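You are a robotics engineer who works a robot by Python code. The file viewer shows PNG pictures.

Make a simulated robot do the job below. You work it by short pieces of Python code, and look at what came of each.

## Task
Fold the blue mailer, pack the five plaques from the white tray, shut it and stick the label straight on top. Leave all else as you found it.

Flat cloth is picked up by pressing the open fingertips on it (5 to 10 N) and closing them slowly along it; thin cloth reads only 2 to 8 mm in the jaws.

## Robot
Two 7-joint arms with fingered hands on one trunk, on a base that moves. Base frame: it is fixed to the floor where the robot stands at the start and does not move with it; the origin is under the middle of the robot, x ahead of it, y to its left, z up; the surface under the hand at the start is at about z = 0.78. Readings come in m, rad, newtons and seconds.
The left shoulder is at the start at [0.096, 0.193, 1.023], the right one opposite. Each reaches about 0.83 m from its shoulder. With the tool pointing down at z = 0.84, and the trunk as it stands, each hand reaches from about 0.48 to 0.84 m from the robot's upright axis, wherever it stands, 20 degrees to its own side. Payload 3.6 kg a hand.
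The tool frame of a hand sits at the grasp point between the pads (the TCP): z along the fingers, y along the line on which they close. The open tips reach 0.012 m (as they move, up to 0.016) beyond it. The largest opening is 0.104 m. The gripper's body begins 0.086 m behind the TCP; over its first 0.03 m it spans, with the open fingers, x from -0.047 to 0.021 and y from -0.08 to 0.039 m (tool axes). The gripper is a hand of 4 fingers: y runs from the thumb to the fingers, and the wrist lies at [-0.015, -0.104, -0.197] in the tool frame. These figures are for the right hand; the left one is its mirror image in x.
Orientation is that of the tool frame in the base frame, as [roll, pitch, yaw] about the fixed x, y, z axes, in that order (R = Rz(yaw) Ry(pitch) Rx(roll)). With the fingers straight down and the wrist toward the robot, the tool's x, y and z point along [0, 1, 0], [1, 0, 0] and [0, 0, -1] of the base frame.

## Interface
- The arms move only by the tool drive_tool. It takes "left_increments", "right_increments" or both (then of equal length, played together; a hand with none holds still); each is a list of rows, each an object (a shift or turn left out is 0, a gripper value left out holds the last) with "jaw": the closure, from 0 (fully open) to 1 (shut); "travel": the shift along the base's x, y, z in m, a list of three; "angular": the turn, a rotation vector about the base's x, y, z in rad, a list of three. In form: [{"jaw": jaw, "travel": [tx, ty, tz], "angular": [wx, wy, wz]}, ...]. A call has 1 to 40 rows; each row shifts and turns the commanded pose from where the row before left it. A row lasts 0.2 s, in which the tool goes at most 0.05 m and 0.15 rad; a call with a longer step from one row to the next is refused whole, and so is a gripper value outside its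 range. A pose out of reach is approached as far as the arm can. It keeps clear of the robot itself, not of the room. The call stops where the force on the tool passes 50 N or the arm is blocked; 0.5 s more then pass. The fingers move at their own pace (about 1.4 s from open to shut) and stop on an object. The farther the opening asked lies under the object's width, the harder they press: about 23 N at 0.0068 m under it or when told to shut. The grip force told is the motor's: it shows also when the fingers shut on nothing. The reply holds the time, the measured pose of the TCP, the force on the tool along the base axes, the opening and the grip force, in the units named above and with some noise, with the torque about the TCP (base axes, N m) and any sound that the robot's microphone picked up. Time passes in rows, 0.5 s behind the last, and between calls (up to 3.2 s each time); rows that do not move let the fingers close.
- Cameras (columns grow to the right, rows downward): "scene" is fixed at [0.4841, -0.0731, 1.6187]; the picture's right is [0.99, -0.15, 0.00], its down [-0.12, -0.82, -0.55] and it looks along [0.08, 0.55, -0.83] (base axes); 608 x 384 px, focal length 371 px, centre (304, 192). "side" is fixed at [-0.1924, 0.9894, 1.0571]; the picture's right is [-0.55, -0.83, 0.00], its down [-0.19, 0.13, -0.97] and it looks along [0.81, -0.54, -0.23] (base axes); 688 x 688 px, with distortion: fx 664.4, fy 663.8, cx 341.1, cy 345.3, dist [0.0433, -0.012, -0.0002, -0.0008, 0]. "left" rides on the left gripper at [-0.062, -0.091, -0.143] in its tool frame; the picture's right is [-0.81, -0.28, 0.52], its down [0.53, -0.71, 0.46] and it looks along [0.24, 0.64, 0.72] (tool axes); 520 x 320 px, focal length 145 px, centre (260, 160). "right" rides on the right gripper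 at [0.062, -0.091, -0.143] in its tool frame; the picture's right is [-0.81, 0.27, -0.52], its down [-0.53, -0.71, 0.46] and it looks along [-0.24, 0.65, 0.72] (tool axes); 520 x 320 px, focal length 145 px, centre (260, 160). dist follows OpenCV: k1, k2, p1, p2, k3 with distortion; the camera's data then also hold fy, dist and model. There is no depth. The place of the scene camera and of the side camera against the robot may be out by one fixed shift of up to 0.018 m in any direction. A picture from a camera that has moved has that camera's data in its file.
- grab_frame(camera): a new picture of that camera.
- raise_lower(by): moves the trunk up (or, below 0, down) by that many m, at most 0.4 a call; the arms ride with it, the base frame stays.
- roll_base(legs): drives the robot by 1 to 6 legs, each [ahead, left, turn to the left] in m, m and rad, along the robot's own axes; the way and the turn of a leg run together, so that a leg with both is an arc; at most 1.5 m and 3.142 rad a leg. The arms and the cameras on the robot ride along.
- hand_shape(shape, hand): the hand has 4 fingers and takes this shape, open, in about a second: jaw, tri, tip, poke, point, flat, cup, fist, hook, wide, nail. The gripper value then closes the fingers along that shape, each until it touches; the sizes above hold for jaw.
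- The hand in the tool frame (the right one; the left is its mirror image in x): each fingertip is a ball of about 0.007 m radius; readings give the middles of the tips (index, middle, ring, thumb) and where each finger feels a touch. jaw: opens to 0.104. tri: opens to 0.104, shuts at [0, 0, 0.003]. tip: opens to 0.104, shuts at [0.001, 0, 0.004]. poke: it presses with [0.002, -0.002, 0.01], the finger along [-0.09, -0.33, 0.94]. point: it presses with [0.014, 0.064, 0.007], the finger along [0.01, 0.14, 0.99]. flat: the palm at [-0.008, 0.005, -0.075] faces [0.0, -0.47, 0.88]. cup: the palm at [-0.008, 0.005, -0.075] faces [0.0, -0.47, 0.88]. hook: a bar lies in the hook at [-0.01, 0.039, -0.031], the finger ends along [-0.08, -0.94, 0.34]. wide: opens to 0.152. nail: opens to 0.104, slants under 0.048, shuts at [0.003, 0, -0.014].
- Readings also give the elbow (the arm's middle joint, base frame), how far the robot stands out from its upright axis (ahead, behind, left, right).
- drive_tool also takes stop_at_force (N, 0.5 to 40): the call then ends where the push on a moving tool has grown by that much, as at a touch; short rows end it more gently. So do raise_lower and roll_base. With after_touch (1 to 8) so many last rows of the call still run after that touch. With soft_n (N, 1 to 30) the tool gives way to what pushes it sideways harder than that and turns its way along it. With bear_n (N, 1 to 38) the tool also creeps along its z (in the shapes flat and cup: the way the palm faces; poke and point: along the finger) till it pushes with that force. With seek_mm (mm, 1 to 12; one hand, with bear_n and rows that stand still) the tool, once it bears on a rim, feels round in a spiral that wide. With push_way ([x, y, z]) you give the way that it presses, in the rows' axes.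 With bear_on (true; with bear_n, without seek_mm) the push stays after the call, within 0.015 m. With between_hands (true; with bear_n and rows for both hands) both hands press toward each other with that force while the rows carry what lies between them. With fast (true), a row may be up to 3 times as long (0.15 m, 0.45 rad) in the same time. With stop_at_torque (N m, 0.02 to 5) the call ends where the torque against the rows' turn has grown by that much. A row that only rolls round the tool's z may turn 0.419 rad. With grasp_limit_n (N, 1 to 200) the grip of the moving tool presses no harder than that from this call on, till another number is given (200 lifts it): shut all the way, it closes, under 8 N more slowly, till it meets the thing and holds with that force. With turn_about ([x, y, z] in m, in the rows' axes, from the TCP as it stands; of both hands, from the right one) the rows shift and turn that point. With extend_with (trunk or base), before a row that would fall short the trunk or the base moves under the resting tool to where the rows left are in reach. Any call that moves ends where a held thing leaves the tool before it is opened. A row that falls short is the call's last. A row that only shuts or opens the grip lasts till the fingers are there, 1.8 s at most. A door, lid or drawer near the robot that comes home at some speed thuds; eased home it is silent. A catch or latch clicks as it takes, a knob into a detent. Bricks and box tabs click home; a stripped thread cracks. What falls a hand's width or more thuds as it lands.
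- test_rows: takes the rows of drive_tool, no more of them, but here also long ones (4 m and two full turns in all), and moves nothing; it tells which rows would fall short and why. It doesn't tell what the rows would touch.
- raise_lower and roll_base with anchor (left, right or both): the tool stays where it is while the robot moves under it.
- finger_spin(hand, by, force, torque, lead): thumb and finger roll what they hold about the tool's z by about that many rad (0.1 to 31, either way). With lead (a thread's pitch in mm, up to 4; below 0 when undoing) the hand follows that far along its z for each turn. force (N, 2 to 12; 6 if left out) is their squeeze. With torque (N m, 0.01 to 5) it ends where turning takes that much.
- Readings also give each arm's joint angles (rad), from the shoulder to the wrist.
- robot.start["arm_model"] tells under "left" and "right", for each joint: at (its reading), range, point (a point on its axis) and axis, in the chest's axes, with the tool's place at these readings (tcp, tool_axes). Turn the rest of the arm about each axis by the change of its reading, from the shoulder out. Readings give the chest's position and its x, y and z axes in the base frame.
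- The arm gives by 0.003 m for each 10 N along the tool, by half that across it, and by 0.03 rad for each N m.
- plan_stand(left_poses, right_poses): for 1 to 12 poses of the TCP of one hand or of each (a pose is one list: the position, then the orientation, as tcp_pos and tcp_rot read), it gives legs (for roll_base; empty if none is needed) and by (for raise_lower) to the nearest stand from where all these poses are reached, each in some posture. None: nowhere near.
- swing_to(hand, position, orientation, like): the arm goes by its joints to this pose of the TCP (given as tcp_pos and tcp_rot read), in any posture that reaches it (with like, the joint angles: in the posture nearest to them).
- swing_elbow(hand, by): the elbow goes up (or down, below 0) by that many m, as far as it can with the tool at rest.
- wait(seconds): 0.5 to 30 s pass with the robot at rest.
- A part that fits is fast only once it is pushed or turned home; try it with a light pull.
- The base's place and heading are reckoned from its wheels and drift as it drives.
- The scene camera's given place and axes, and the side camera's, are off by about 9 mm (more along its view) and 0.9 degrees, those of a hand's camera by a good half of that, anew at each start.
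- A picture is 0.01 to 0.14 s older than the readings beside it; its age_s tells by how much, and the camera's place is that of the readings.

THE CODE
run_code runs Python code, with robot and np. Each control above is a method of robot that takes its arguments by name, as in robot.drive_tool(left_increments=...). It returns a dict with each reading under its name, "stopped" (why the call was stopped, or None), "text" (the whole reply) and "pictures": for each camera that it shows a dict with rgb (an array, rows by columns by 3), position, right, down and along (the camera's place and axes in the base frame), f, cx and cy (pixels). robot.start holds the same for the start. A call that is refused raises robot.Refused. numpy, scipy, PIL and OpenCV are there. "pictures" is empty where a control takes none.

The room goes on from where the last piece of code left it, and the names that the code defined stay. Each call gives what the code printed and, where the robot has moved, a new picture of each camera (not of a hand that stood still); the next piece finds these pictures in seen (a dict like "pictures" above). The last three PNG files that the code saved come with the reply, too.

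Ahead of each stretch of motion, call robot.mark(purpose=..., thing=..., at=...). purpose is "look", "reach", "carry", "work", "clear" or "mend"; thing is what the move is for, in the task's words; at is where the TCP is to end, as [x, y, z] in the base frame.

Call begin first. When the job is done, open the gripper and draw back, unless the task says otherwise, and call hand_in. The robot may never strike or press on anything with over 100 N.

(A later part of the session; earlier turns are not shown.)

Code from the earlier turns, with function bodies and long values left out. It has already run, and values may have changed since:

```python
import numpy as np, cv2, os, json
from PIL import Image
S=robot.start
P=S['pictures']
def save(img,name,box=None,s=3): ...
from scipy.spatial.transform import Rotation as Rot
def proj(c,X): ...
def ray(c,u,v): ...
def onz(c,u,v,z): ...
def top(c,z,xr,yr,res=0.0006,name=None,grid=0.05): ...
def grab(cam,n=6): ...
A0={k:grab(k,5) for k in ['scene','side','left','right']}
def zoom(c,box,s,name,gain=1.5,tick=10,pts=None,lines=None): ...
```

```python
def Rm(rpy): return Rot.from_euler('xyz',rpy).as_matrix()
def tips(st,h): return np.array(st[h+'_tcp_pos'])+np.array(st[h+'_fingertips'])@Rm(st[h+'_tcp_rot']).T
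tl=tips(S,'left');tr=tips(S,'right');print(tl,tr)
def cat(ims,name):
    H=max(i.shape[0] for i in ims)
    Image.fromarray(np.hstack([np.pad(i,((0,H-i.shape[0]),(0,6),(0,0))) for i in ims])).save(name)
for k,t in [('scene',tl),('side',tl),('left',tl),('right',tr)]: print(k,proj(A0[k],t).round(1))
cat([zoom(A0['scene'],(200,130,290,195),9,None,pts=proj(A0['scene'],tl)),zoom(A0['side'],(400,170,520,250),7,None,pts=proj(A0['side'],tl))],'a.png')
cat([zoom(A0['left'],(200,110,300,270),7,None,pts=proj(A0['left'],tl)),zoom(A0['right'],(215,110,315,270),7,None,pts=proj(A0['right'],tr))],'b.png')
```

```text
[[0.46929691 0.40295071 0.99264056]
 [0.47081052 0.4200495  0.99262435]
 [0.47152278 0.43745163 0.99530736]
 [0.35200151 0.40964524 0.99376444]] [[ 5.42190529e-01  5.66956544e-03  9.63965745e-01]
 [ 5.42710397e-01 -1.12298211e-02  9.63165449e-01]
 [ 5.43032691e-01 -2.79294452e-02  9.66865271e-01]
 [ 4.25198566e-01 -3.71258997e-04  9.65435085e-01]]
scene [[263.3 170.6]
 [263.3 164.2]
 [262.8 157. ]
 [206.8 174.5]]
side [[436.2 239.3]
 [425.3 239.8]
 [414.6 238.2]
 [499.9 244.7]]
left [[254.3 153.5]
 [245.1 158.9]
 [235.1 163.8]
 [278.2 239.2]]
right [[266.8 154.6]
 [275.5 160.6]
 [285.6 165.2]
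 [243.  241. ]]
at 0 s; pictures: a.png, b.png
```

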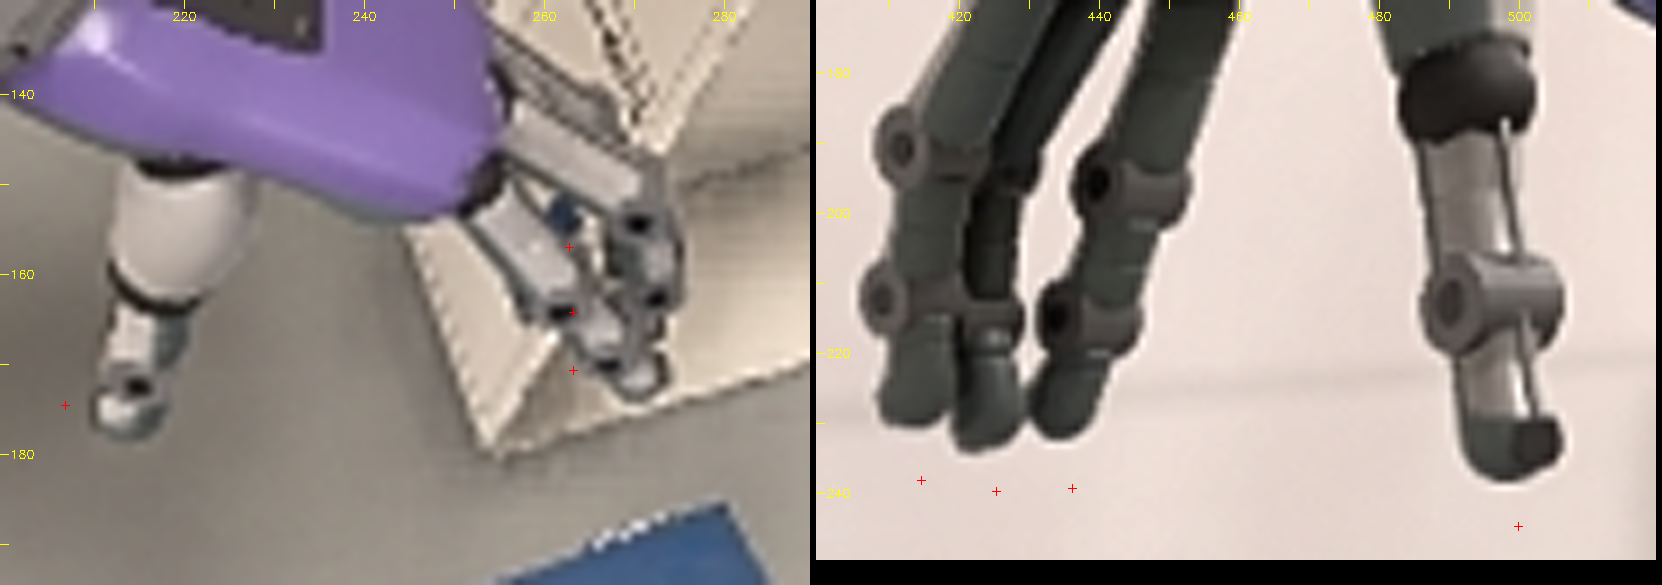

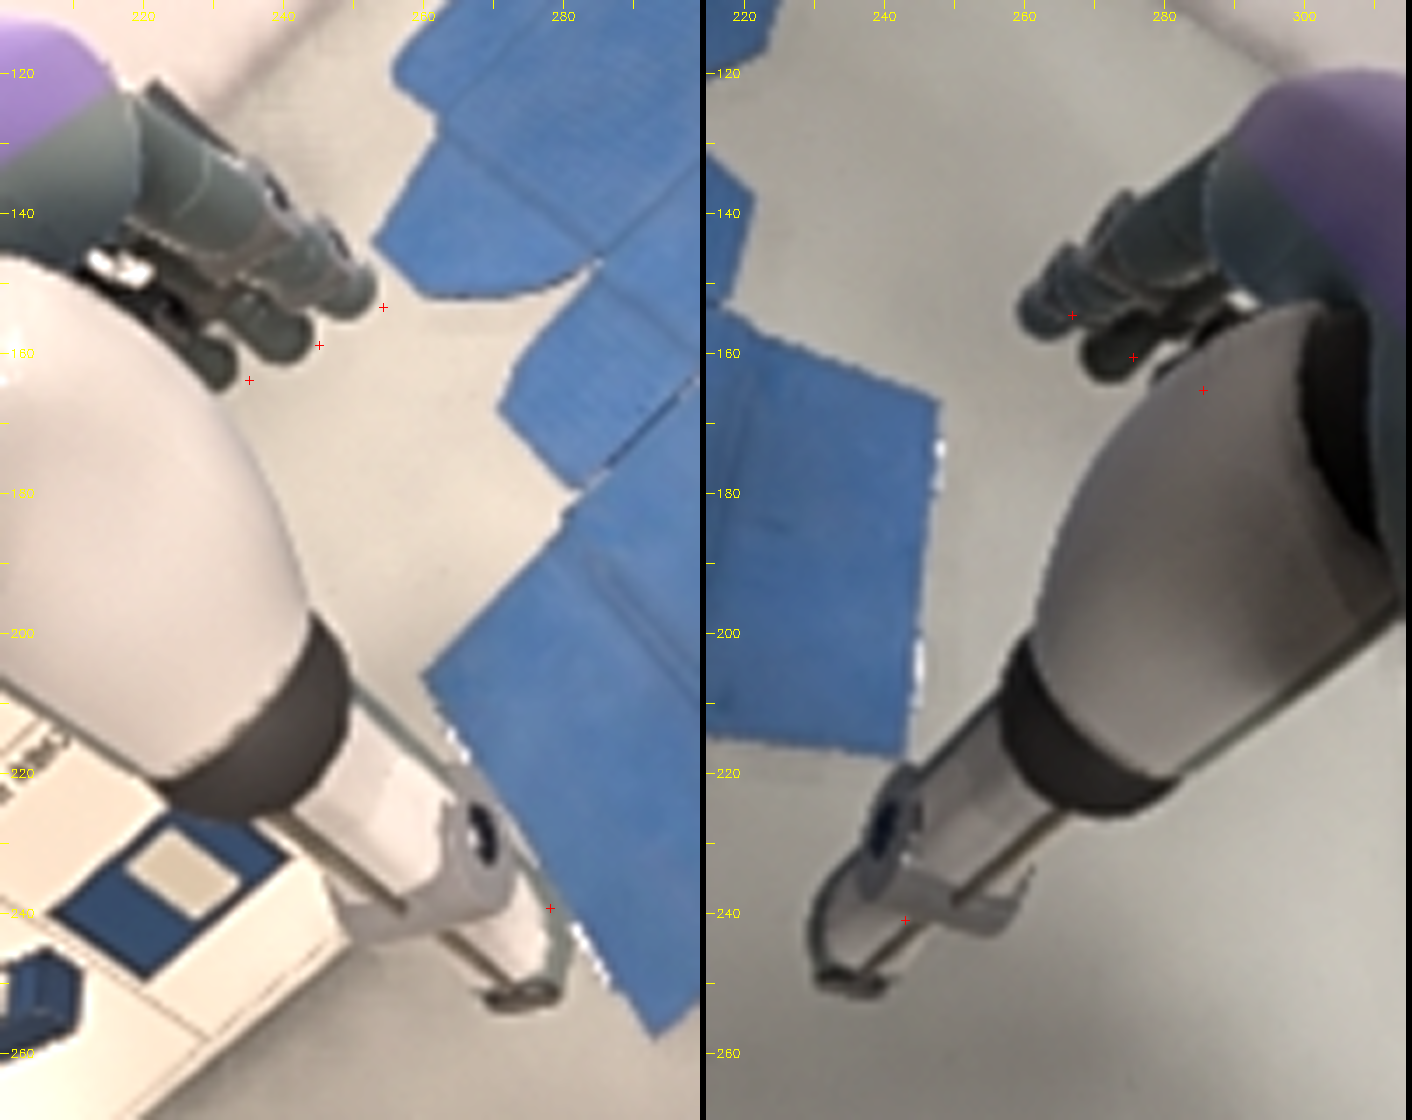

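```python
from scipy.optimize import least_squares
def fromtop(k,col,row): return proj(P[k],[1.0-row*0.0006,0.65-col*0.0006,0.783])[0]
T={'scene':dict(sBL=(521,800),sFL=(557,929),sBR=(886,697),sFR=(922,828),iLf=(242,824),iLn=(304,1049),wL=(314,457),wR=(884,294),eBL=(358,679),eBR=(964,509),notch=(790,1043),eFL=(480,1116)),
'right':dict(sBL=(506,826),sBR=(870,723),sFR=(906,851),wL=(299,482),wR=(863,326),eBL=(342,707),eBR=(945,537),iRf=(1121,601),iRn=(1183,823),notch=(776,1066),eFR=(1068,969)),
'left':dict(sBL=(511,814),sFL=(550,950),sBR=(893,705),sFR=(932,840),iLf=(220,844),iLn=(287,1079),wL=(296,452),wR=(889,283),eBL=(341,690),eBR=(972,507),iRf=(1161,573),iRn=(1224,809),notch=(792,1067),eFL=(471,1145))}
obs={k:{n:fromtop(k,*p) for n,p in d.items()} for k,d in T.items()}
obs['side']={n:np.array(p) for n,p in dict(sBL=(444,368.0),sFL=(494.3,378.1),sBR=(516,341.3),sFR=(562,349),iLn=(448,413.7),eBL=(361.3,367.3),eFL=(535.5,407),iRf=(540.5,324.3),iRn=(616,335.3),wR=(423,318.7),eFR=(638,350.3)).items()}
fobs=[('scene',tl[0],(270.3,170.8),.6),('scene',tl[3],(213.8,174.8),.6),('side',tl[0],(434.5,227),.8),('side',tl[1],(423.7,228.7),.8),('side',tl[2],(413.5,225.8),.8),('side',tl[3],(498.3,231.7),1),
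('left',tl[0],(248.7,150.7),.8),('left',tl[1],(239.6,156.8),.8),('left',tl[2],(229.5,161.3),.8),('left',tl[3],(272,243),2.5),('right',tr[0],(263.3,153.7),.8),('right',tr[1],(272.3,159.5),.8),('right',tr[3],(237.5,242.5),2.5)]
names=sorted({n for d in obs.values() for n in d});cams=['scene','side','left','right']
def corr(c,p):
    # p: shift (3) and turn (3) in the camera's own axes
    M=np.stack([c['right'],c['down'],c['along']],1);U,_,Vt=np.linalg.svd(M);M=U@Vt
    M2=M@Rot.from_rotvec(p[3:6]).as_matrix();d=dict(c)
    d['position']=c['position']+M@p[:3];d['right'],d['down'],d['along']=M2.T;return d
def res(x):
    C={k:corr(P[k],x[6*i:6*i+6]) for i,k in enumerate(cams)};z=x[24];XY=x[25:].reshape(-1,2);r=[]
    for k in cams:
        for n,u in obs[k].items(): r+=list((proj(C[k],[*XY[names.index(n)],z])[0]-u)/0.5)
    for k,X,u,s in fobs: r+=list((proj(C[k],X)[0]-u)/s)
    for i,k in enumerate(cams):
        sp,sr=(0.012,0.012) if i<2 else (0.004,0.007)
        r+=list(x[6*i:6*i+3]/sp)+list(x[6*i+3:6*i+6]/sr)
    r.append((z-0.783)/0.01)
    return np.array(r)
x0=np.r_[np.zeros(24),0.783,np.concatenate([next(onz(P[k],*obs[k][n],0.783)[:2] for k in cams if n in obs[k]) for n in names])]
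sol=least_squares(res,x0,loss='soft_l1');x=sol.x
print(np.sqrt(np.mean(sol.fun**2)),x[:24].reshape(4,6).round(4),x[24])
cov=np.linalg.inv(sol.jac.T@sol.jac);print(np.sqrt(np.diag(cov))[24:31])
CAL={k:x[6*i:6*i+6].copy() for i,k in enumerate(cams)}
PT={n:x[25:].reshape(-1,2)[i] for i,n in enumerate(names)};print({n:p.round(4).tolist() for n,p in PT.items()})
cen=(PT['sBL']+PT['sFL']+PT['sBR']+PT['sFR'])/4
d=(PT['iLf']+PT['iLn']-PT['iRf']-PT['iRn']);yaw0=np.arctan2(d[1],d[0])-np.pi/2;print(cen,np.degrees(yaw0))
R2=lambda a:np.array([[np.cos(a),-np.sin(a)],[np.sin(a),np.cos(a)]])
print({n:((p-cen)@R2(yaw0)).round(4).tolist() for n,p in PT.items()})
```

```text
0.5217646376243136 [[-0.0081  0.0053  0.0024  0.0086 -0.0086 -0.0016]
 [ 0.0033  0.0099  0.001  -0.0069 -0.0005 -0.0036]
 [ 0.0064  0.0023  0.0112 -0.0044  0.0019  0.0044]
 [ 0.0044  0.0008 -0.0019 -0.0012  0.0034 -0.0004]] 0.7842795519010775
[0.00119417 0.00134021 0.0011114  0.00197117 0.00130185 0.0010732
 0.00097365]
{'eBL': [0.5767, 0.441], 'eBR': [0.6798, 0.0783], 'eFL': [0.3153, 0.3666], 'eFR': [0.4181, 0.0041], 'iLf': [0.4892, 0.5106], 'iLn': [0.354, 0.4729], 'iRf': [0.6419, -0.0285], 'iRn': [0.5066, -0.0654], 'notch': [0.3602, 0.1808], 'sBL': [0.5052, 0.3429], 'sBR': [0.5672, 0.1237], 'sFL': [0.4276, 0.3204], 'sFR': [0.4895, 0.1017], 'wL': [0.7115, 0.4665], 'wR': [0.8075, 0.1268]}
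[0.49738227 0.22214978] 15.822874652604298
{'eBL': [0.136, 0.189], 'eBR': [0.1362, -0.1881], 'eFL': [-0.1358, 0.1886], 'eFR': [-0.1357, -0.1881], 'iLf': [0.0707, 0.2797], 'iLn': [-0.0696, 0.2803], 'iRf': [0.0707, -0.2805], 'iRn': [-0.0696, -0.2792], 'notch': [-0.1432, -0.0024], 'sBL': [0.0405, 0.114], 'sBR': [0.0403, -0.1138], 'sFL': [-0.0403, 0.1135], 'sFR': [-0.0405, -0.1138], 'wL': [0.2726, 0.1767], 'wR': [0.2724, -0.1763]}
at 0 s; pictures: none, as the robot has not moved
```

```python
def C(c,k): return corr(c,CAL[k])
BOX=dict(c=np.array([*cen,0.0]),yaw=yaw0)
def B2W(p,box=None):
    b=box or BOX;p=np.asarray(p,float);return p@Rot.from_euler('z',b['yaw']).as_matrix().T+b['c']
def W2B(p,box=None):
    b=box or BOX;return (np.asarray(p,float)-b['c'])@Rot.from_euler('z',b['yaw']).as_matrix()
def topb(c,z,xr,yr,res=0.0004,name=None,grid=0.02,gain=1.5,f=None):
    xs=np.arange(xr[1],xr[0],-res);ys=np.arange(yr[1],yr[0],-res)
    Y,X=np.meshgrid(ys,xs)
    u=proj(c,(f or B2W)(np.stack([X.ravel(),Y.ravel(),np.full(X.size,z)],1))).reshape(X.shape+(2,)).astype(np.float32)
    im=cv2.remap(c['rgb'],u[...,0],u[...,1],cv2.INTER_CUBIC)
    im=np.ascontiguousarray(np.clip(im*gain,0,255).astype(np.uint8))
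    if grid:
        for x in np.arange(np.ceil(xr[0]/grid)*grid,xr[1],grid):
            r=int(round((xr[1]-x)/res));cv2.putText(im,'%d'%round(x*1000),(2,r+4),0,0.4,(255,255,0),1)
            for y in np.arange(np.ceil(yr[0]/grid)*grid,yr[1],grid):
                cv2.drawMarker(im,(int(round((yr[1]-y)/res)),r),(255,255,0),cv2.MARKER_CROSS,3,1)
        for y in np.arange(np.ceil(yr[0]/grid)*grid,yr[1],grid):
            r=int(round((yr[1]-y)/res));cv2.putText(im,'%d'%round(y*1000),(r-12,12),0,0.4,(255,255,0),1)
    if name: Image.fromarray(im).save(name)
    return im
topb(C(A0['scene'],'scene'),0.7843,(-0.26,0.40),(-0.32,0.36),res=0.0005,name='a.png',gain=1.8)
topb(C(A0['left'],'left'),0.7843,(-0.18,0.38),(-0.30,0.30),res=0.0004,name='b.png',gain=1.3)
print(robot.plan_stand(left_poses=[[0.5,0.3,0.8,3.141,0,1.85]]))
```

```text
{'stopped': None, 'text': 'legs: []\nby: 0.0', 'legs': [], 'by': 0.0, 'pictures': {}}
at 0 s; pictures: scene, side, a.png, b.png
```

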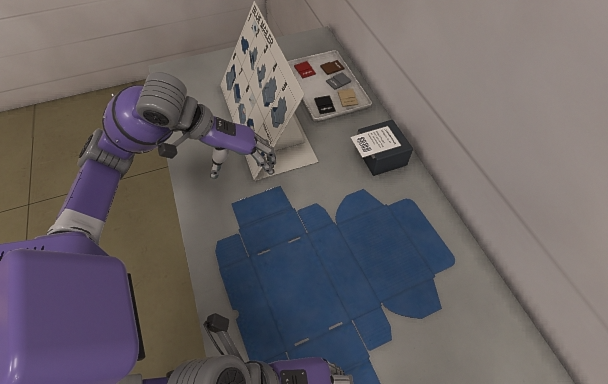

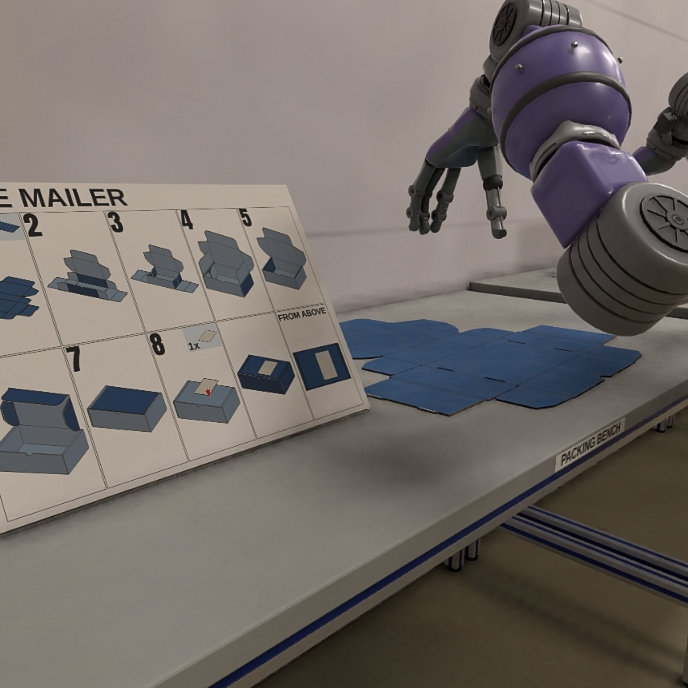

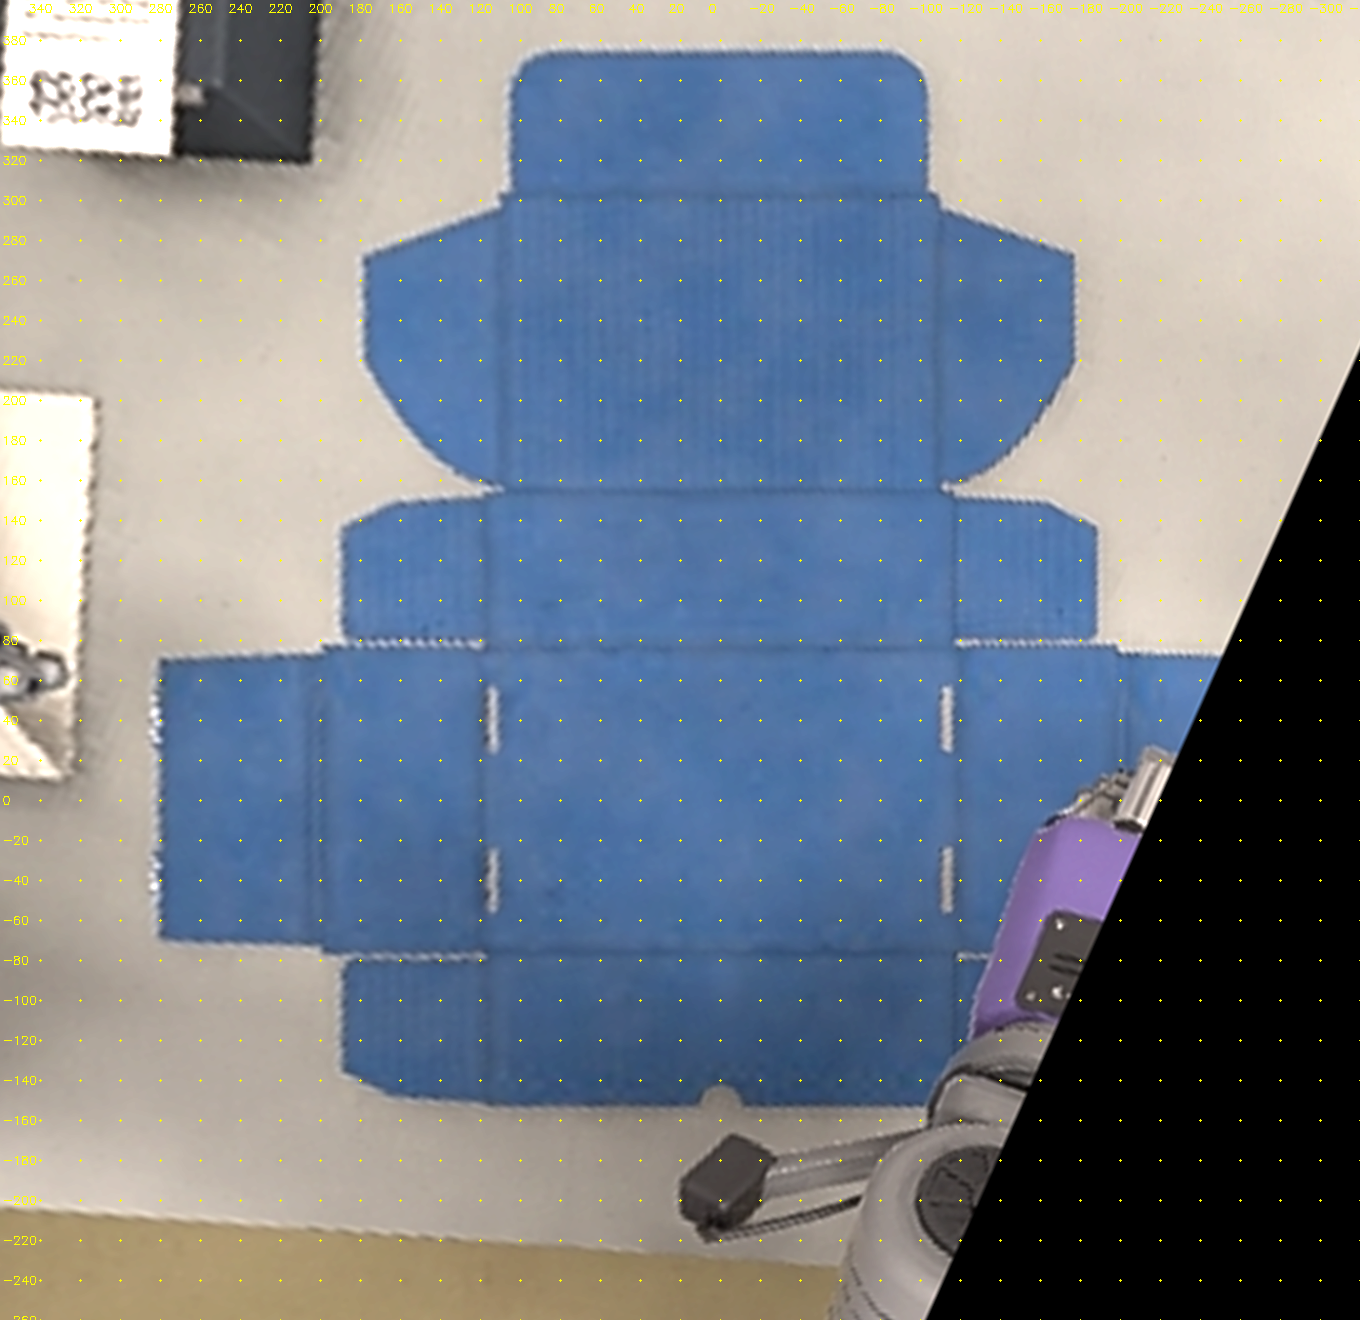

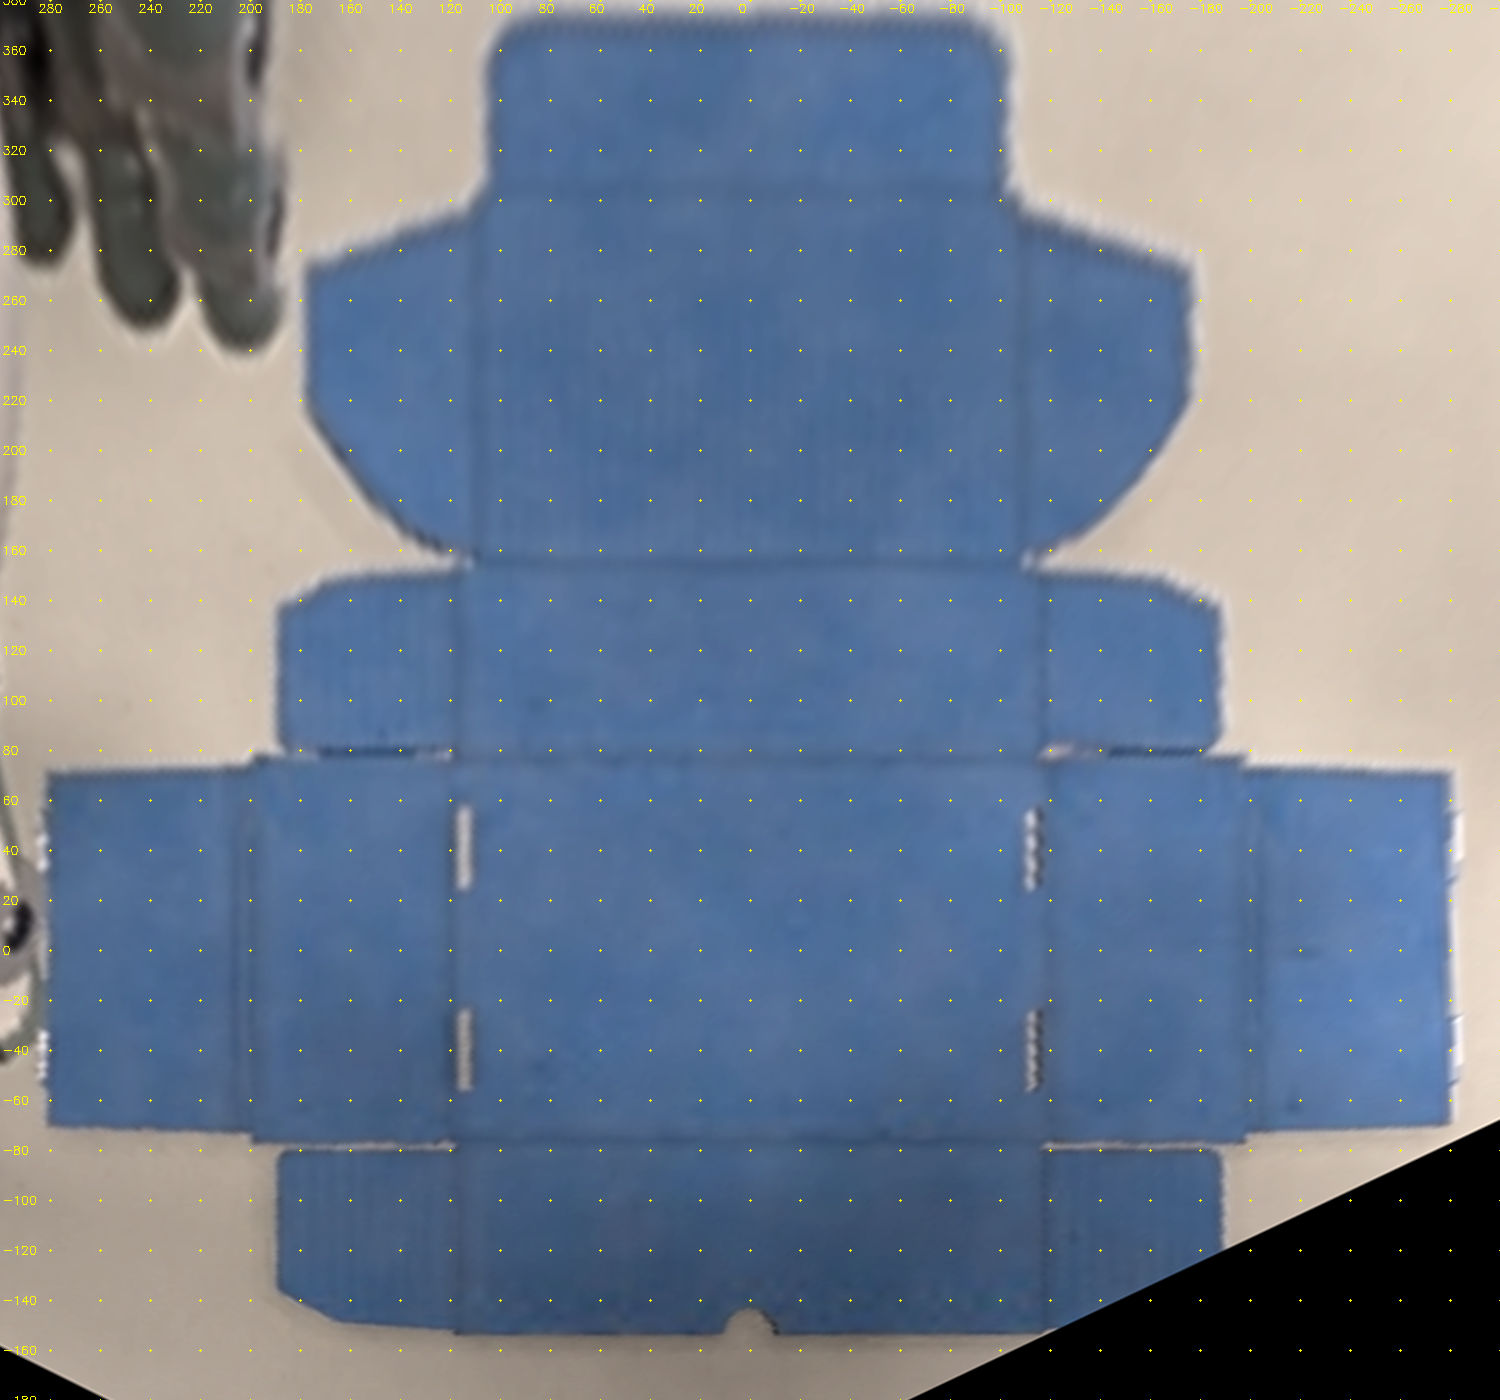

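```python
AM=S['arm_model']
def rodr(a,t):
    K=np.array([[0,-a[2],a[1]],[a[2],0,-a[0]],[-a[1],a[0],0]]);return np.eye(3)+np.sin(t)*K+(1-np.cos(t))*K@K
ARM={}
for h in ('left','right'):
    m=AM[h];ax=np.array(m['axis']);ax/=np.linalg.norm(ax,axis=1)[:,None]
    ARM[h]=dict(at=np.array(m['at']),rng=np.array(m['range']),pt=np.array(m['point']),ax=ax,tcp=np.array(m['tcp']),R=np.array(m['tool_axes']).T)
def chest(st): return np.array(st['chest position']),np.array(st['chest axes']).T
def fk(h,q,ch):
    a=ARM[h];R=ch[1].copy();t=ch[0].copy();pts=[];axs=[]
    for i in range(7):
        p=R@a['pt'][i]+t;x=R@a['ax'][i];pts.append(p);axs.append(x)
        Q=rodr(x,q[i]-a['at'][i]);R=Q@R;t=Q@(t-p)+p
    return R@a['tcp']+t,R@a['R'],np.array(pts),np.array(axs)
for h in ('left','right'):
    p,R,pts,_=fk(h,S[h+'_joint angles'],chest(S));print(p.round(4),Rot.from_matrix(R).as_euler('xyz').round(3),pts.round(3))
def ik(h,p,R,ch,q0,it=60,ez=None):
    a=ARM[h];q=np.array(q0,float)
    for k in range(it):
        pp,RR,pts,axs=fk(h,q,ch)
        e=np.r_[p-pp,0.3*Rot.from_matrix(R@RR.T).as_rotvec()]
        J=np.vstack([np.cross(axs,pp-pts).T,0.3*axs.T])
        if ez is not None:
            je=np.r_[np.cross(axs[:3],pts[3]-pts[:3])[:,2],0,0,0,0];J=np.vstack([J,0.05*je]);e=np.r_[e,0.05*(ez-pts[3][2])]
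        dq=J.T@np.linalg.solve(J@J.T+1e-4*np.eye(len(e)),e)
        lo=(q+dq<a['rng'][:,0]+.03)|(q+dq>a['rng'][:,1]-.03)
        if lo.any():
            J[:,lo]=0;dq2=J.T@np.linalg.solve(J@J.T+1e-4*np.eye(len(e)),e);dq=np.where(lo,dq,dq2)
        n=np.abs(dq).max();dq*=min(1,0.3/max(n,1e-9));q=np.clip(q+dq,a['rng'][:,0]+.03,a['rng'][:,1]-.03)
        if n<1e-4:break
    pp,RR,pts,axs=fk(h,q,ch)
    return q,np.linalg.norm(p-pp)+0.3*np.linalg.norm(Rot.from_matrix(R@RR.T).as_rotvec()),pts
def tri(*co):
    A=np.zeros((3,3));b=np.zeros(3)
    for c,u in co:
        d=ray(c,*u);M=np.eye(3)-np.outer(d,d);A+=M;b+=M@c['position']
    X=np.linalg.solve(A,b);return X,[ (proj(c,X)[0]-u).round(1).tolist() for c,u in co]
sc=C(A0['scene'],'scene');sd=C(A0['side'],'side')
X,e=tri((sc,(303.3,94.5)),(sd,(286.3,184.5)));print('board top right',X,W2B(X),e)
X,e=tri((sc,(254,180)),(sd,(370,407)));print('board bottom right',X,W2B(X),e)
print('board bl',W2B(onz(sc,220,86,0.783)),'tl',W2B(onz(sc,253.7,1.3,1.02)),'foot',W2B(onz(sc,318,162,0.783)))
for n,u in dict(red=(304.6,69.3),brown=(332.3,66.8),grey=(338.3,80.6),tan=(347.6,97.5),black=(324.5,104.7),t1=(336,50),t2=(371.7,103.5),t3=(314,120.5),e1=(187,280),e2=(170,180),back1=(328,27),back2=(500,275)).items(): print(n,W2B(onz(sc,*u,0.79)).round(3),onz(sc,*u,0.79).round(3))
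cat([zoom(A0['scene'],(285,40,420,185),6,None)],'a.png')
cat([zoom(A0['left'],(330,150,520,320),4,None,1.3),zoom(A0['side'],(440,400,688,688),3,None,2.2)],'b.png')
```

```text
[0.4129 0.4093 0.9948] [-3.140e+00 -1.000e-03  1.571e+00] [[0.097 0.124 1.023]
 [0.097 0.192 1.023]
 [0.097 0.284 1.006]
 [0.119 0.502 0.988]
 [0.186 0.496 1.057]
 [0.309 0.424 1.192]
 [0.342 0.424 1.148]]
[ 0.4856 -0.0016  0.9681] [ 3.140e+00 -1.000e-03  1.571e+00] [[ 0.097 -0.126  1.023]
 [ 0.097 -0.194  1.023]
 [ 0.184 -0.226  1.024]
 [ 0.398 -0.278  1.042]
 [ 0.412 -0.193  1.086]
 [ 0.381 -0.017  1.165]
 [ 0.414 -0.017  1.121]]
board top right [0.56373153 0.56851088 1.04500227] [0.15827556 0.31514613 1.04500227] [[0.1, -0.4], [0.4, 0.5]]
board bottom right [0.41991195 0.53855311 0.78571395] [0.01173701 0.32553795 0.78571395] [[0.0, -0.0], [0.0, 0.0]]
board bl [0.03983705 0.74171794 0.783     ] tl [0.19992807 0.77086154 1.02      ] foot [0.20040637 0.31202443 0.783     ]
red [0.33  0.695 0.79 ] [0.625 0.981 0.79 ]
brown [0.423 0.667 0.79 ] [0.722 0.98  0.79 ]
grey [0.409 0.594 0.79 ] [0.729 0.905 0.79 ]
tan [0.399 0.508 0.79 ] [0.742 0.82  0.79 ]
black [0.316 0.509 0.79 ] [0.663 0.798 0.79 ]
t1 [0.477 0.747 0.79 ] [0.753 1.071 0.79 ]
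t2 [0.455 0.452 0.79 ] [0.812 0.781 0.79 ]
t3 [0.256 0.46  0.79 ] [0.619 0.734 0.79 ]
e1 [-0.227  0.117  0.79 ] [0.247 0.273 0.79 ]
e2 [-0.199  0.418  0.79 ] [0.192 0.569 0.79 ]
back1 [0.514 0.887 0.79 ] [0.75  1.216 0.79 ]
back2 [ 0.44  -0.169  0.79 ] [0.967 0.179 0.79 ]
at 0 s; pictures: a.png, b.png
```

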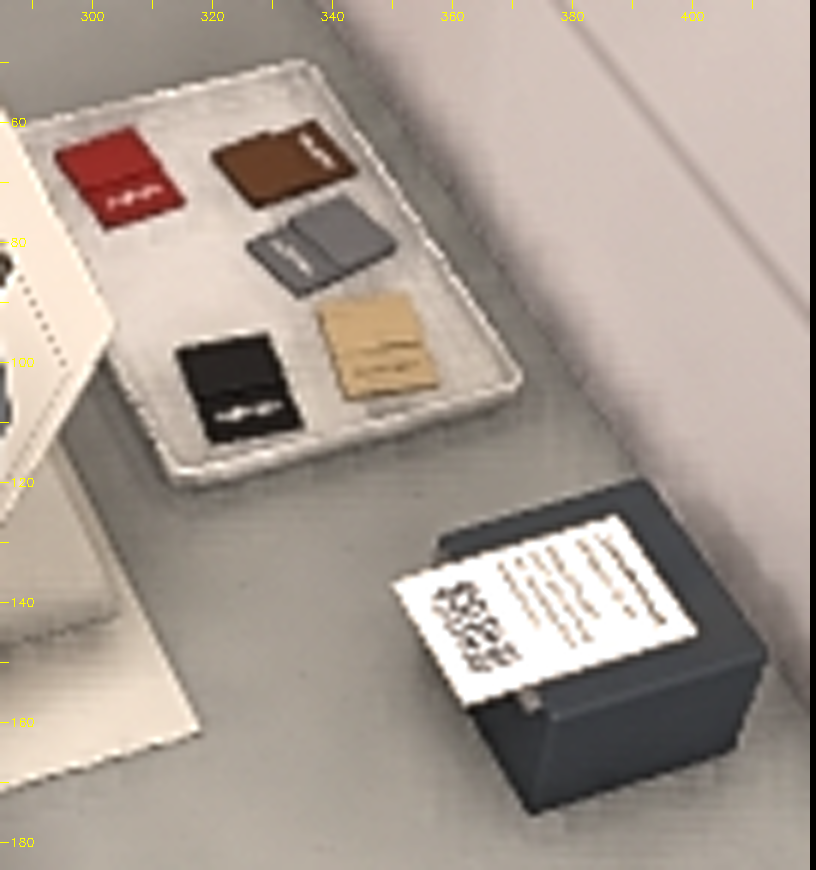

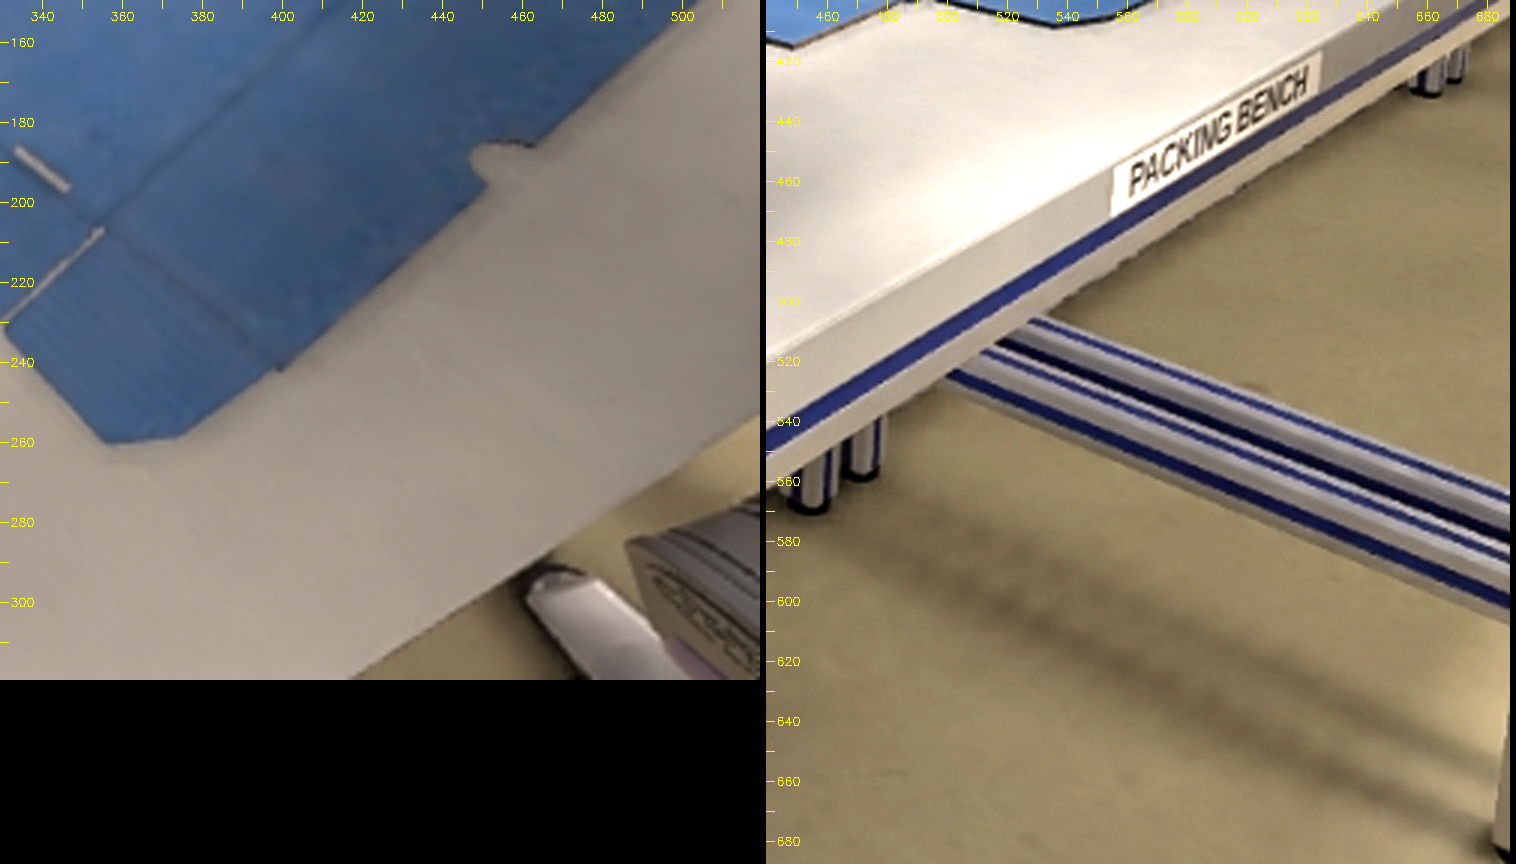

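```python
R0=np.array([[0,1,0],[1,0,0],[0,0,-1.]]).T
def Rt(yaw=0,pitch=0,roll=0):
    return Rot.from_euler('z',yaw,degrees=True).as_matrix()@Rot.from_euler('y',-pitch,degrees=True).as_matrix()@Rot.from_euler('x',roll,degrees=True).as_matrix()@R0
def eul(R): return Rot.from_matrix(R).as_euler('xyz')
for x in [0.78,0.82,0.86,0.9,0.95,1.0]:
    print(x,robot.plan_stand(right_poses=[[x,-0.15,0.79,*eul(Rt(0,0))]])['text'].replace('\n',' '))
for x in [0.8,0.84,0.88,0.92]:
    print(x,robot.test_rows(right_increments=[dict(travel=[x-0.4844,-0.15,0.79-0.9673])])['text'])
print([onz(sd,*u,0).round(3) for u in [(453,570),(471,559),(688,688),(663,432)]])
lc=C(A0['left'],'left');print([onz(lc,465,293,z).round(3) for z in (0.1,0.2,0.3,0.5)],[onz(lc,487,286,z).round(3) for z in (0.1,0.2,0.3,0.5)])
```

```text
0.78 legs: [[0.075, 0.0, 0.0]] by: -0.1
0.82 legs: [[0.15, 0.0, 0.0]] by: 0.0
0.86 legs: [[0.225, 0.0, 0.0]] by: 0.0
0.9 legs: [[0.225, 0.0, 0.0]] by: 0.0
0.95 legs: [[0.225, 0.0, 0.0], [0.0, 0.0, 0.262]] by: 0.0
1.0 legs: [[0.3, 0.0, 0.0], [0.0, 0.0, 0.262]] by: 0.1
0.8 every row is in reach
right fingertips at the last pose, as now bent (base frame): [[0.858, -0.144, 0.787], [0.859, -0.161, 0.786], [0.859, -0.178, 0.79], [0.741, -0.151, 0.788]]
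0.84 right hand would fall short: row 1 (row 1: the arm is stretched; short by 0.046 m and 0.0 rad; no clear posture reaches the last pose from here; it does with the base 0.1 m ahead and 0.0 to the left; with extend_with the robot looks for a place from which the rows are in reach)
right fingertips at the last pose, as now bent (base frame): [[0.898, -0.144, 0.787], [0.899, -0.161, 0.786], [0.899, -0.178, 0.79], [0.781, -0.151, 0.788]]
0.88 right hand would fall short: row 1 (row 1: the arm is stretched; short by 0.092 m and 0.0 rad; no clear posture reaches the last pose from here; it does with the base 0.1 m ahead and 0.0 to the left and the trunk moved by -0.15; with extend_with the robot looks for a place from which the rows are in reach)
right fingertips at the last pose, as now bent (base frame): [[0.938, -0.144, 0.787], [0.939, -0.161, 0.786], [0.939, -0.178, 0.79], [0.821, -0.151, 0.788]]
0.92 right hand would fall short: row 1 (row 1: the arm is stretched; short by 0.136 m and 0.0 rad; no clear posture reaches the last pose from here; it does with the base 0.2 m ahead and 0.0 to the left; with extend_with the robot looks for a place from which the rows are in reach)
right fingertips at the last pose, as now bent (base frame): [[0.978, -0.144, 0.787], [0.979, -0.161, 0.786], [0.979, -0.178, 0.79], [0.861, -0.151, 0.788]]
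[array([ 1.016, -0.19 ,  0.   ]), array([ 1.03 , -0.272,  0.   ]), array([ 0.419, -0.308,  0.   ]), array([ 1.316, -1.686,  0.   ])]
[array([0.102, 0.122, 0.1  ]), array([0.124, 0.144, 0.2  ]), array([0.145, 0.166, 0.3  ]), array([0.189, 0.21 , 0.5  ])] [array([0.105, 0.05 , 0.1  ]), array([0.126, 0.079, 0.2  ]), array([0.147, 0.108, 0.3  ]), array([0.19 , 0.166, 0.5  ])]
at 0 s; pictures: scene, side
```

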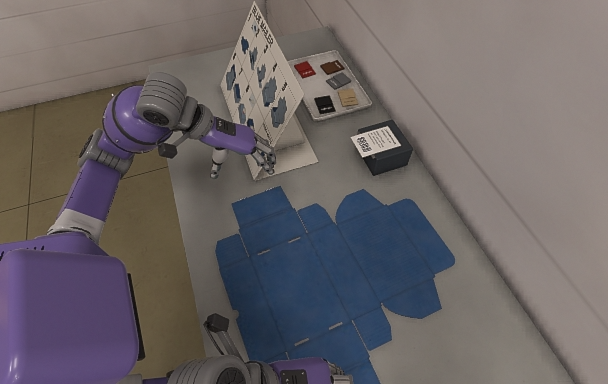

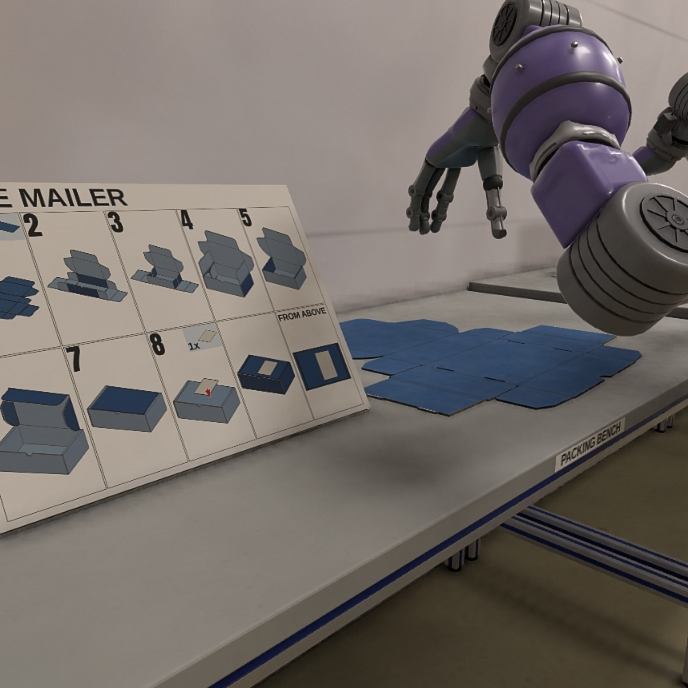

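```python
ZT=0.7815; TH=0.0026
def mir(p): return [(x,-y) for x,y in p]
# name: parent, hinge point, hinge axis (positive = fold up), outline in flat mm
PAN={'base':(None,None,None,[(-76,-119.5),(76,-119.5),(76,119.5),(-76,119.5)]),
'F':('base',(-76,0),(0,1,0),[(-76,116.5),(-153,116.5),(-153,10),(-146,7),(-143,0),(-146,-7),(-153,-10),(-153,-116.5),(-76,-116.5)]),
'B':('base',(76,0),(0,-1,0),[(76,116.5),(155,116.5),(155,-116.5),(76,-116.5)]),
'lid':('B',(155,0),(0,-1,0),[(155,109.5),(303,109.5),(303,-109.5),(155,-109.5)]),
'tuck':('lid',(303,0),(0,-1,0),[(303,104),(357,104),(369,99),(374,87),(374,-87),(369,-99),(357,-104),(303,-104)])}
for s,n in ((1,'L'),(-1,'R')):
    m=(lambda p:p) if s>0 else mir
    PAN['eF'+n]=('F',(0,s*116.5),(s,0,0),m([(-80,116.5),(-80,186),(-83,189),(-136,189),(-149,164),(-151,116.5)]))
    PAN['eB'+n]=('B',(0,s*116.5),(s,0,0),m([(81,116.5),(81,186),(84,189),(136,189),(149,164),(152,116.5)]))
    PAN['w'+n]=('lid',(0,s*109.5),(s,0,0),m([(158,109.5),(162,124),(172,140),(192,159),(220,177),(272.5,177),(295,109.5)]))
    PAN['s'+n]=('base',(0,s*119.5),(s,0,0),m([(-77,119.5),(-77,198),(77,198),(77,119.5)]))
    PAN['t'+n]=('s'+n,(0,s*198),(s,0,0),m([(-73,198),(-73,204),(73,204),(73,198)]))
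    PAN['i'+n]=('t'+n,(0,s*204),(s,0,0),m([(-73,204),(-70,280),(70,280),(73,204)]))
ANG={k:0.0 for k in PAN if k!='base'}
def ptf(k,ang):
    par,hp,ax,_=PAN[k]
    if par is None: return np.eye(3),np.zeros(3)
    R,t=ptf(par,ang);Q=rodr(np.array(ax,float),np.radians(ang[k]));h=np.array([*hp,0])/1000
    return R@Q,R@(h-Q@h)+t
def pp(k,p,ang=None,off=0):
    # flat mm coords on panel k -> box frame (m); off: mm toward the panel's inner face
    R,t=ptf(k,{**ANG,**(ang or {})});p=np.atleast_2d(np.asarray(p,float))
    q=np.c_[p[:,:2],np.full(len(p),off)]/1000
    r=q@R.T+t+[0,0,ZT+TH/2];return r if len(r)>1 else r[0]
def boxlines(c,ang=None,box=None,off=1.3):
    return [proj(c,B2W(pp(k,PAN[k][3]+PAN[k][3][:1],ang,off),box)) for k in PAN]
LAST=dict(S)
def upd(r):
    LAST.update({k:v for k,v in r.items() if k!='pictures'});return r
def pose(h,st=None):
    st=st or LAST;return np.array(st[h+'_tcp_pos']),Rm(st[h+'_tcp_rot'])
def brief(r,hs=('left','right')):
    print('stopped:',r.get('stopped'),'t',r.get('time_s'),*[('%s: %s'%(k,v)) for k,v in r.items() if 'sound' in k or 'heard' in k])
    for h in hs:
        if h+'_tcp_pos' in r: print(' ',h,'B',(W2B(r[h+'_tcp_pos'])-[0,0,ZT]).round(4)*1000,'F',r.get(h+'_force'),'w',r.get(h+'_gripper_width'),'ff',r.get(h+'_finger_force'),'elb',r.get(h+'_elbow'),*[('%s: %s'%(k,v)) for k,v in r.items() if k.startswith(h) and 'touch' in k])
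tgt=cen-0.465*np.array([np.cos(yaw0),np.sin(yaw0)]);th=yaw0
V=np.array([[np.sin(th),-(1-np.cos(th))],[1-np.cos(th),np.sin(th)]])/th;u=np.linalg.solve(V,tgt);print(tgt,u)
robot.mark(purpose='reach',thing='blue mailer',at=[0.5,0.13,0.967])
r=upd(robot.roll_base(legs=[[float(u[0]),float(u[1]),float(th)]]));print(r['text'])
```

```text
[0.05000149 0.09536085] [0.06285079 0.08784978]
time_s: 1.7
left_tcp_pos: [0.3407, 0.5981, 0.9942]
left_tcp_rot: [-3.141, 0.0, 1.834]
left_force: [0.0, -0.5, -0.1]
left_moment: [-0.01, -0.03, -0.02]
left_gripper_width: 0.1036
left_finger_force: 0.2
left_shape: jaw
left_fingertips: [[-0.0063, 0.0578, 0.0033], [0.0108, 0.0593, 0.0033], [0.0282, 0.06, 0.0006], [0.0003, -0.0595, 0.0021]]
left_joint angles: [0.667, 1.395, 0.752, 2.068, 1.503, -1.749, 0.379]
left_elbow: [0.0316, 0.6108, 0.988]
right_tcp_pos: [0.5174, 0.2213, 0.9675]
right_tcp_rot: [3.141, 0.0, 1.835]
right_force: [0.6, 1.2, -0.2]
right_moment: [-0.01, -0.01, -0.03]
right_gripper_width: 0.1035
right_finger_force: 0.1
right_shape: jaw
right_fingertips: [[0.0062, 0.0578, 0.0033], [-0.0107, 0.0583, 0.0041], [-0.0274, 0.0586, 0.0004], [0.0003, -0.0592, 0.0019]]
right_joint angles: [2.231, 0.356, -1.096, 2.042, -2.033, 2.002, -1.702]
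right_elbow: [0.5068, -0.0666, 1.0426]
trunk travel left (down, up): [-0.25, 0.286]
robot x, y, heading: [0.0494, 0.0938, 0.267]
stands out: [0.561, 0.292, 0.569, 0.344]
chest position: [0.1269, 0.1159, 1.0352]
chest axes: [[0.7733, 0.2093, -0.5986], [-0.2615, 0.9652, -0.0003], [0.5777, 0.1567, 0.8011]]
at 2 s; pictures: scene, right, left, side
```

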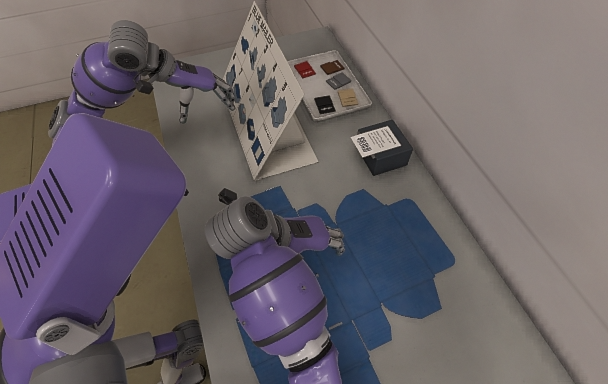

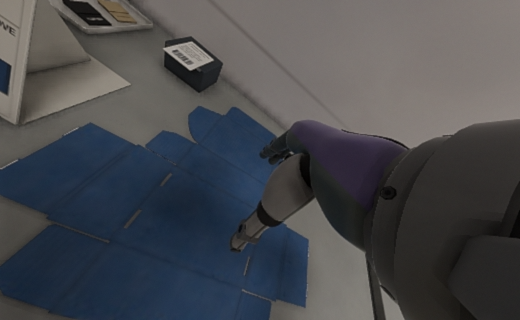

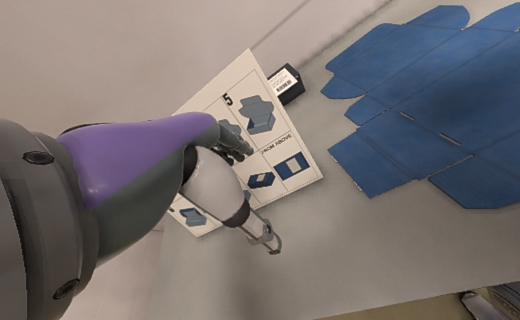

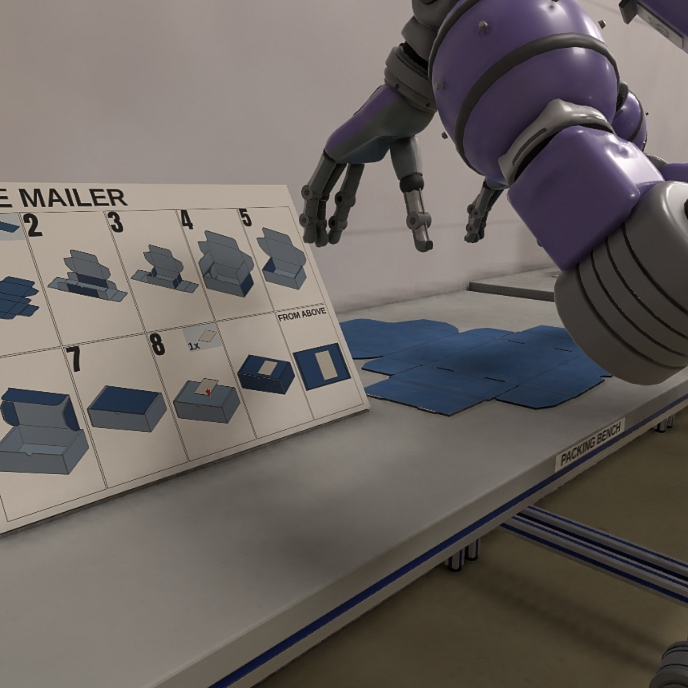

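```python
A1={k:seen[k] for k in seen}
robot.mark(purpose='reach',thing='blue mailer',at=B2W([0.28,-0.135,0.80]).tolist())
r=upd(robot.hand_shape(shape='nail',hand='right'));print({k:r[k] for k in r if k.startswith('right')})
r=upd(robot.hand_shape(shape='nail',hand='left'));print({k:r[k] for k in r if k.startswith('left')})
A2={k:grab(k,3) for k in cams}
cat([zoom(A2['right'],(0,80,330,320),4,None,2,lines=boxlines(C(A2['right'],'right')))],'a.png')
cat([zoom(A2['left'],(300,0,520,220),5,None,1.4,lines=boxlines(C(A2['left'],'left')))],'b.png')
cat([zoom(A2['side'],(280,90,460,270),7,None,1.6,pts=proj(C(A2['side'],'side'),tips(LAST,'left')))],'c.png')
```

```text
{'right_tcp_pos': [0.5174, 0.2215, 0.9676], 'right_tcp_rot': [3.141, 0.0, 1.835], 'right_force': [0.6, -0.1, -1.1], 'right_moment': [0.01, 0.03, 0.02], 'right_gripper_width': 0.0978, 'right_finger_force': 0.2, 'right_shape': 'nail', 'right_fingertips': [[0.0005, 0.0579, 0.0026], [-0.009, -0.003, -0.0427], [-0.0257, -0.006, -0.0516], [0.0003, -0.0592, 0.0019]], 'right_joint angles': [2.231, 0.356, -1.094, 2.042, -2.033, 2.002, -1.702], 'right_elbow': [0.5044, -0.07, 1.043]}
{'left_tcp_pos': [0.3405, 0.5982, 0.9945], 'left_tcp_rot': [-3.141, 0.0, 1.836], 'left_force': [-0.6, 0.7, -0.8], 'left_moment': [0.01, -0.01, -0.01], 'left_gripper_width': 0.1033, 'left_finger_force': 0.1, 'left_shape': 'nail', 'left_fingertips': [[-0.0007, 0.0577, 0.0027], [0.0087, -0.003, -0.0426], [0.025, -0.0075, -0.0514], [0.0003, -0.0595, 0.0021]], 'left_joint angles': [0.667, 1.395, 0.752, 2.068, 1.503, -1.749, 0.379], 'left_elbow': [0.0316, 0.6108, 0.988]}
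at 8 s; pictures: scene, right, side, a.png, b.png, c.png
```

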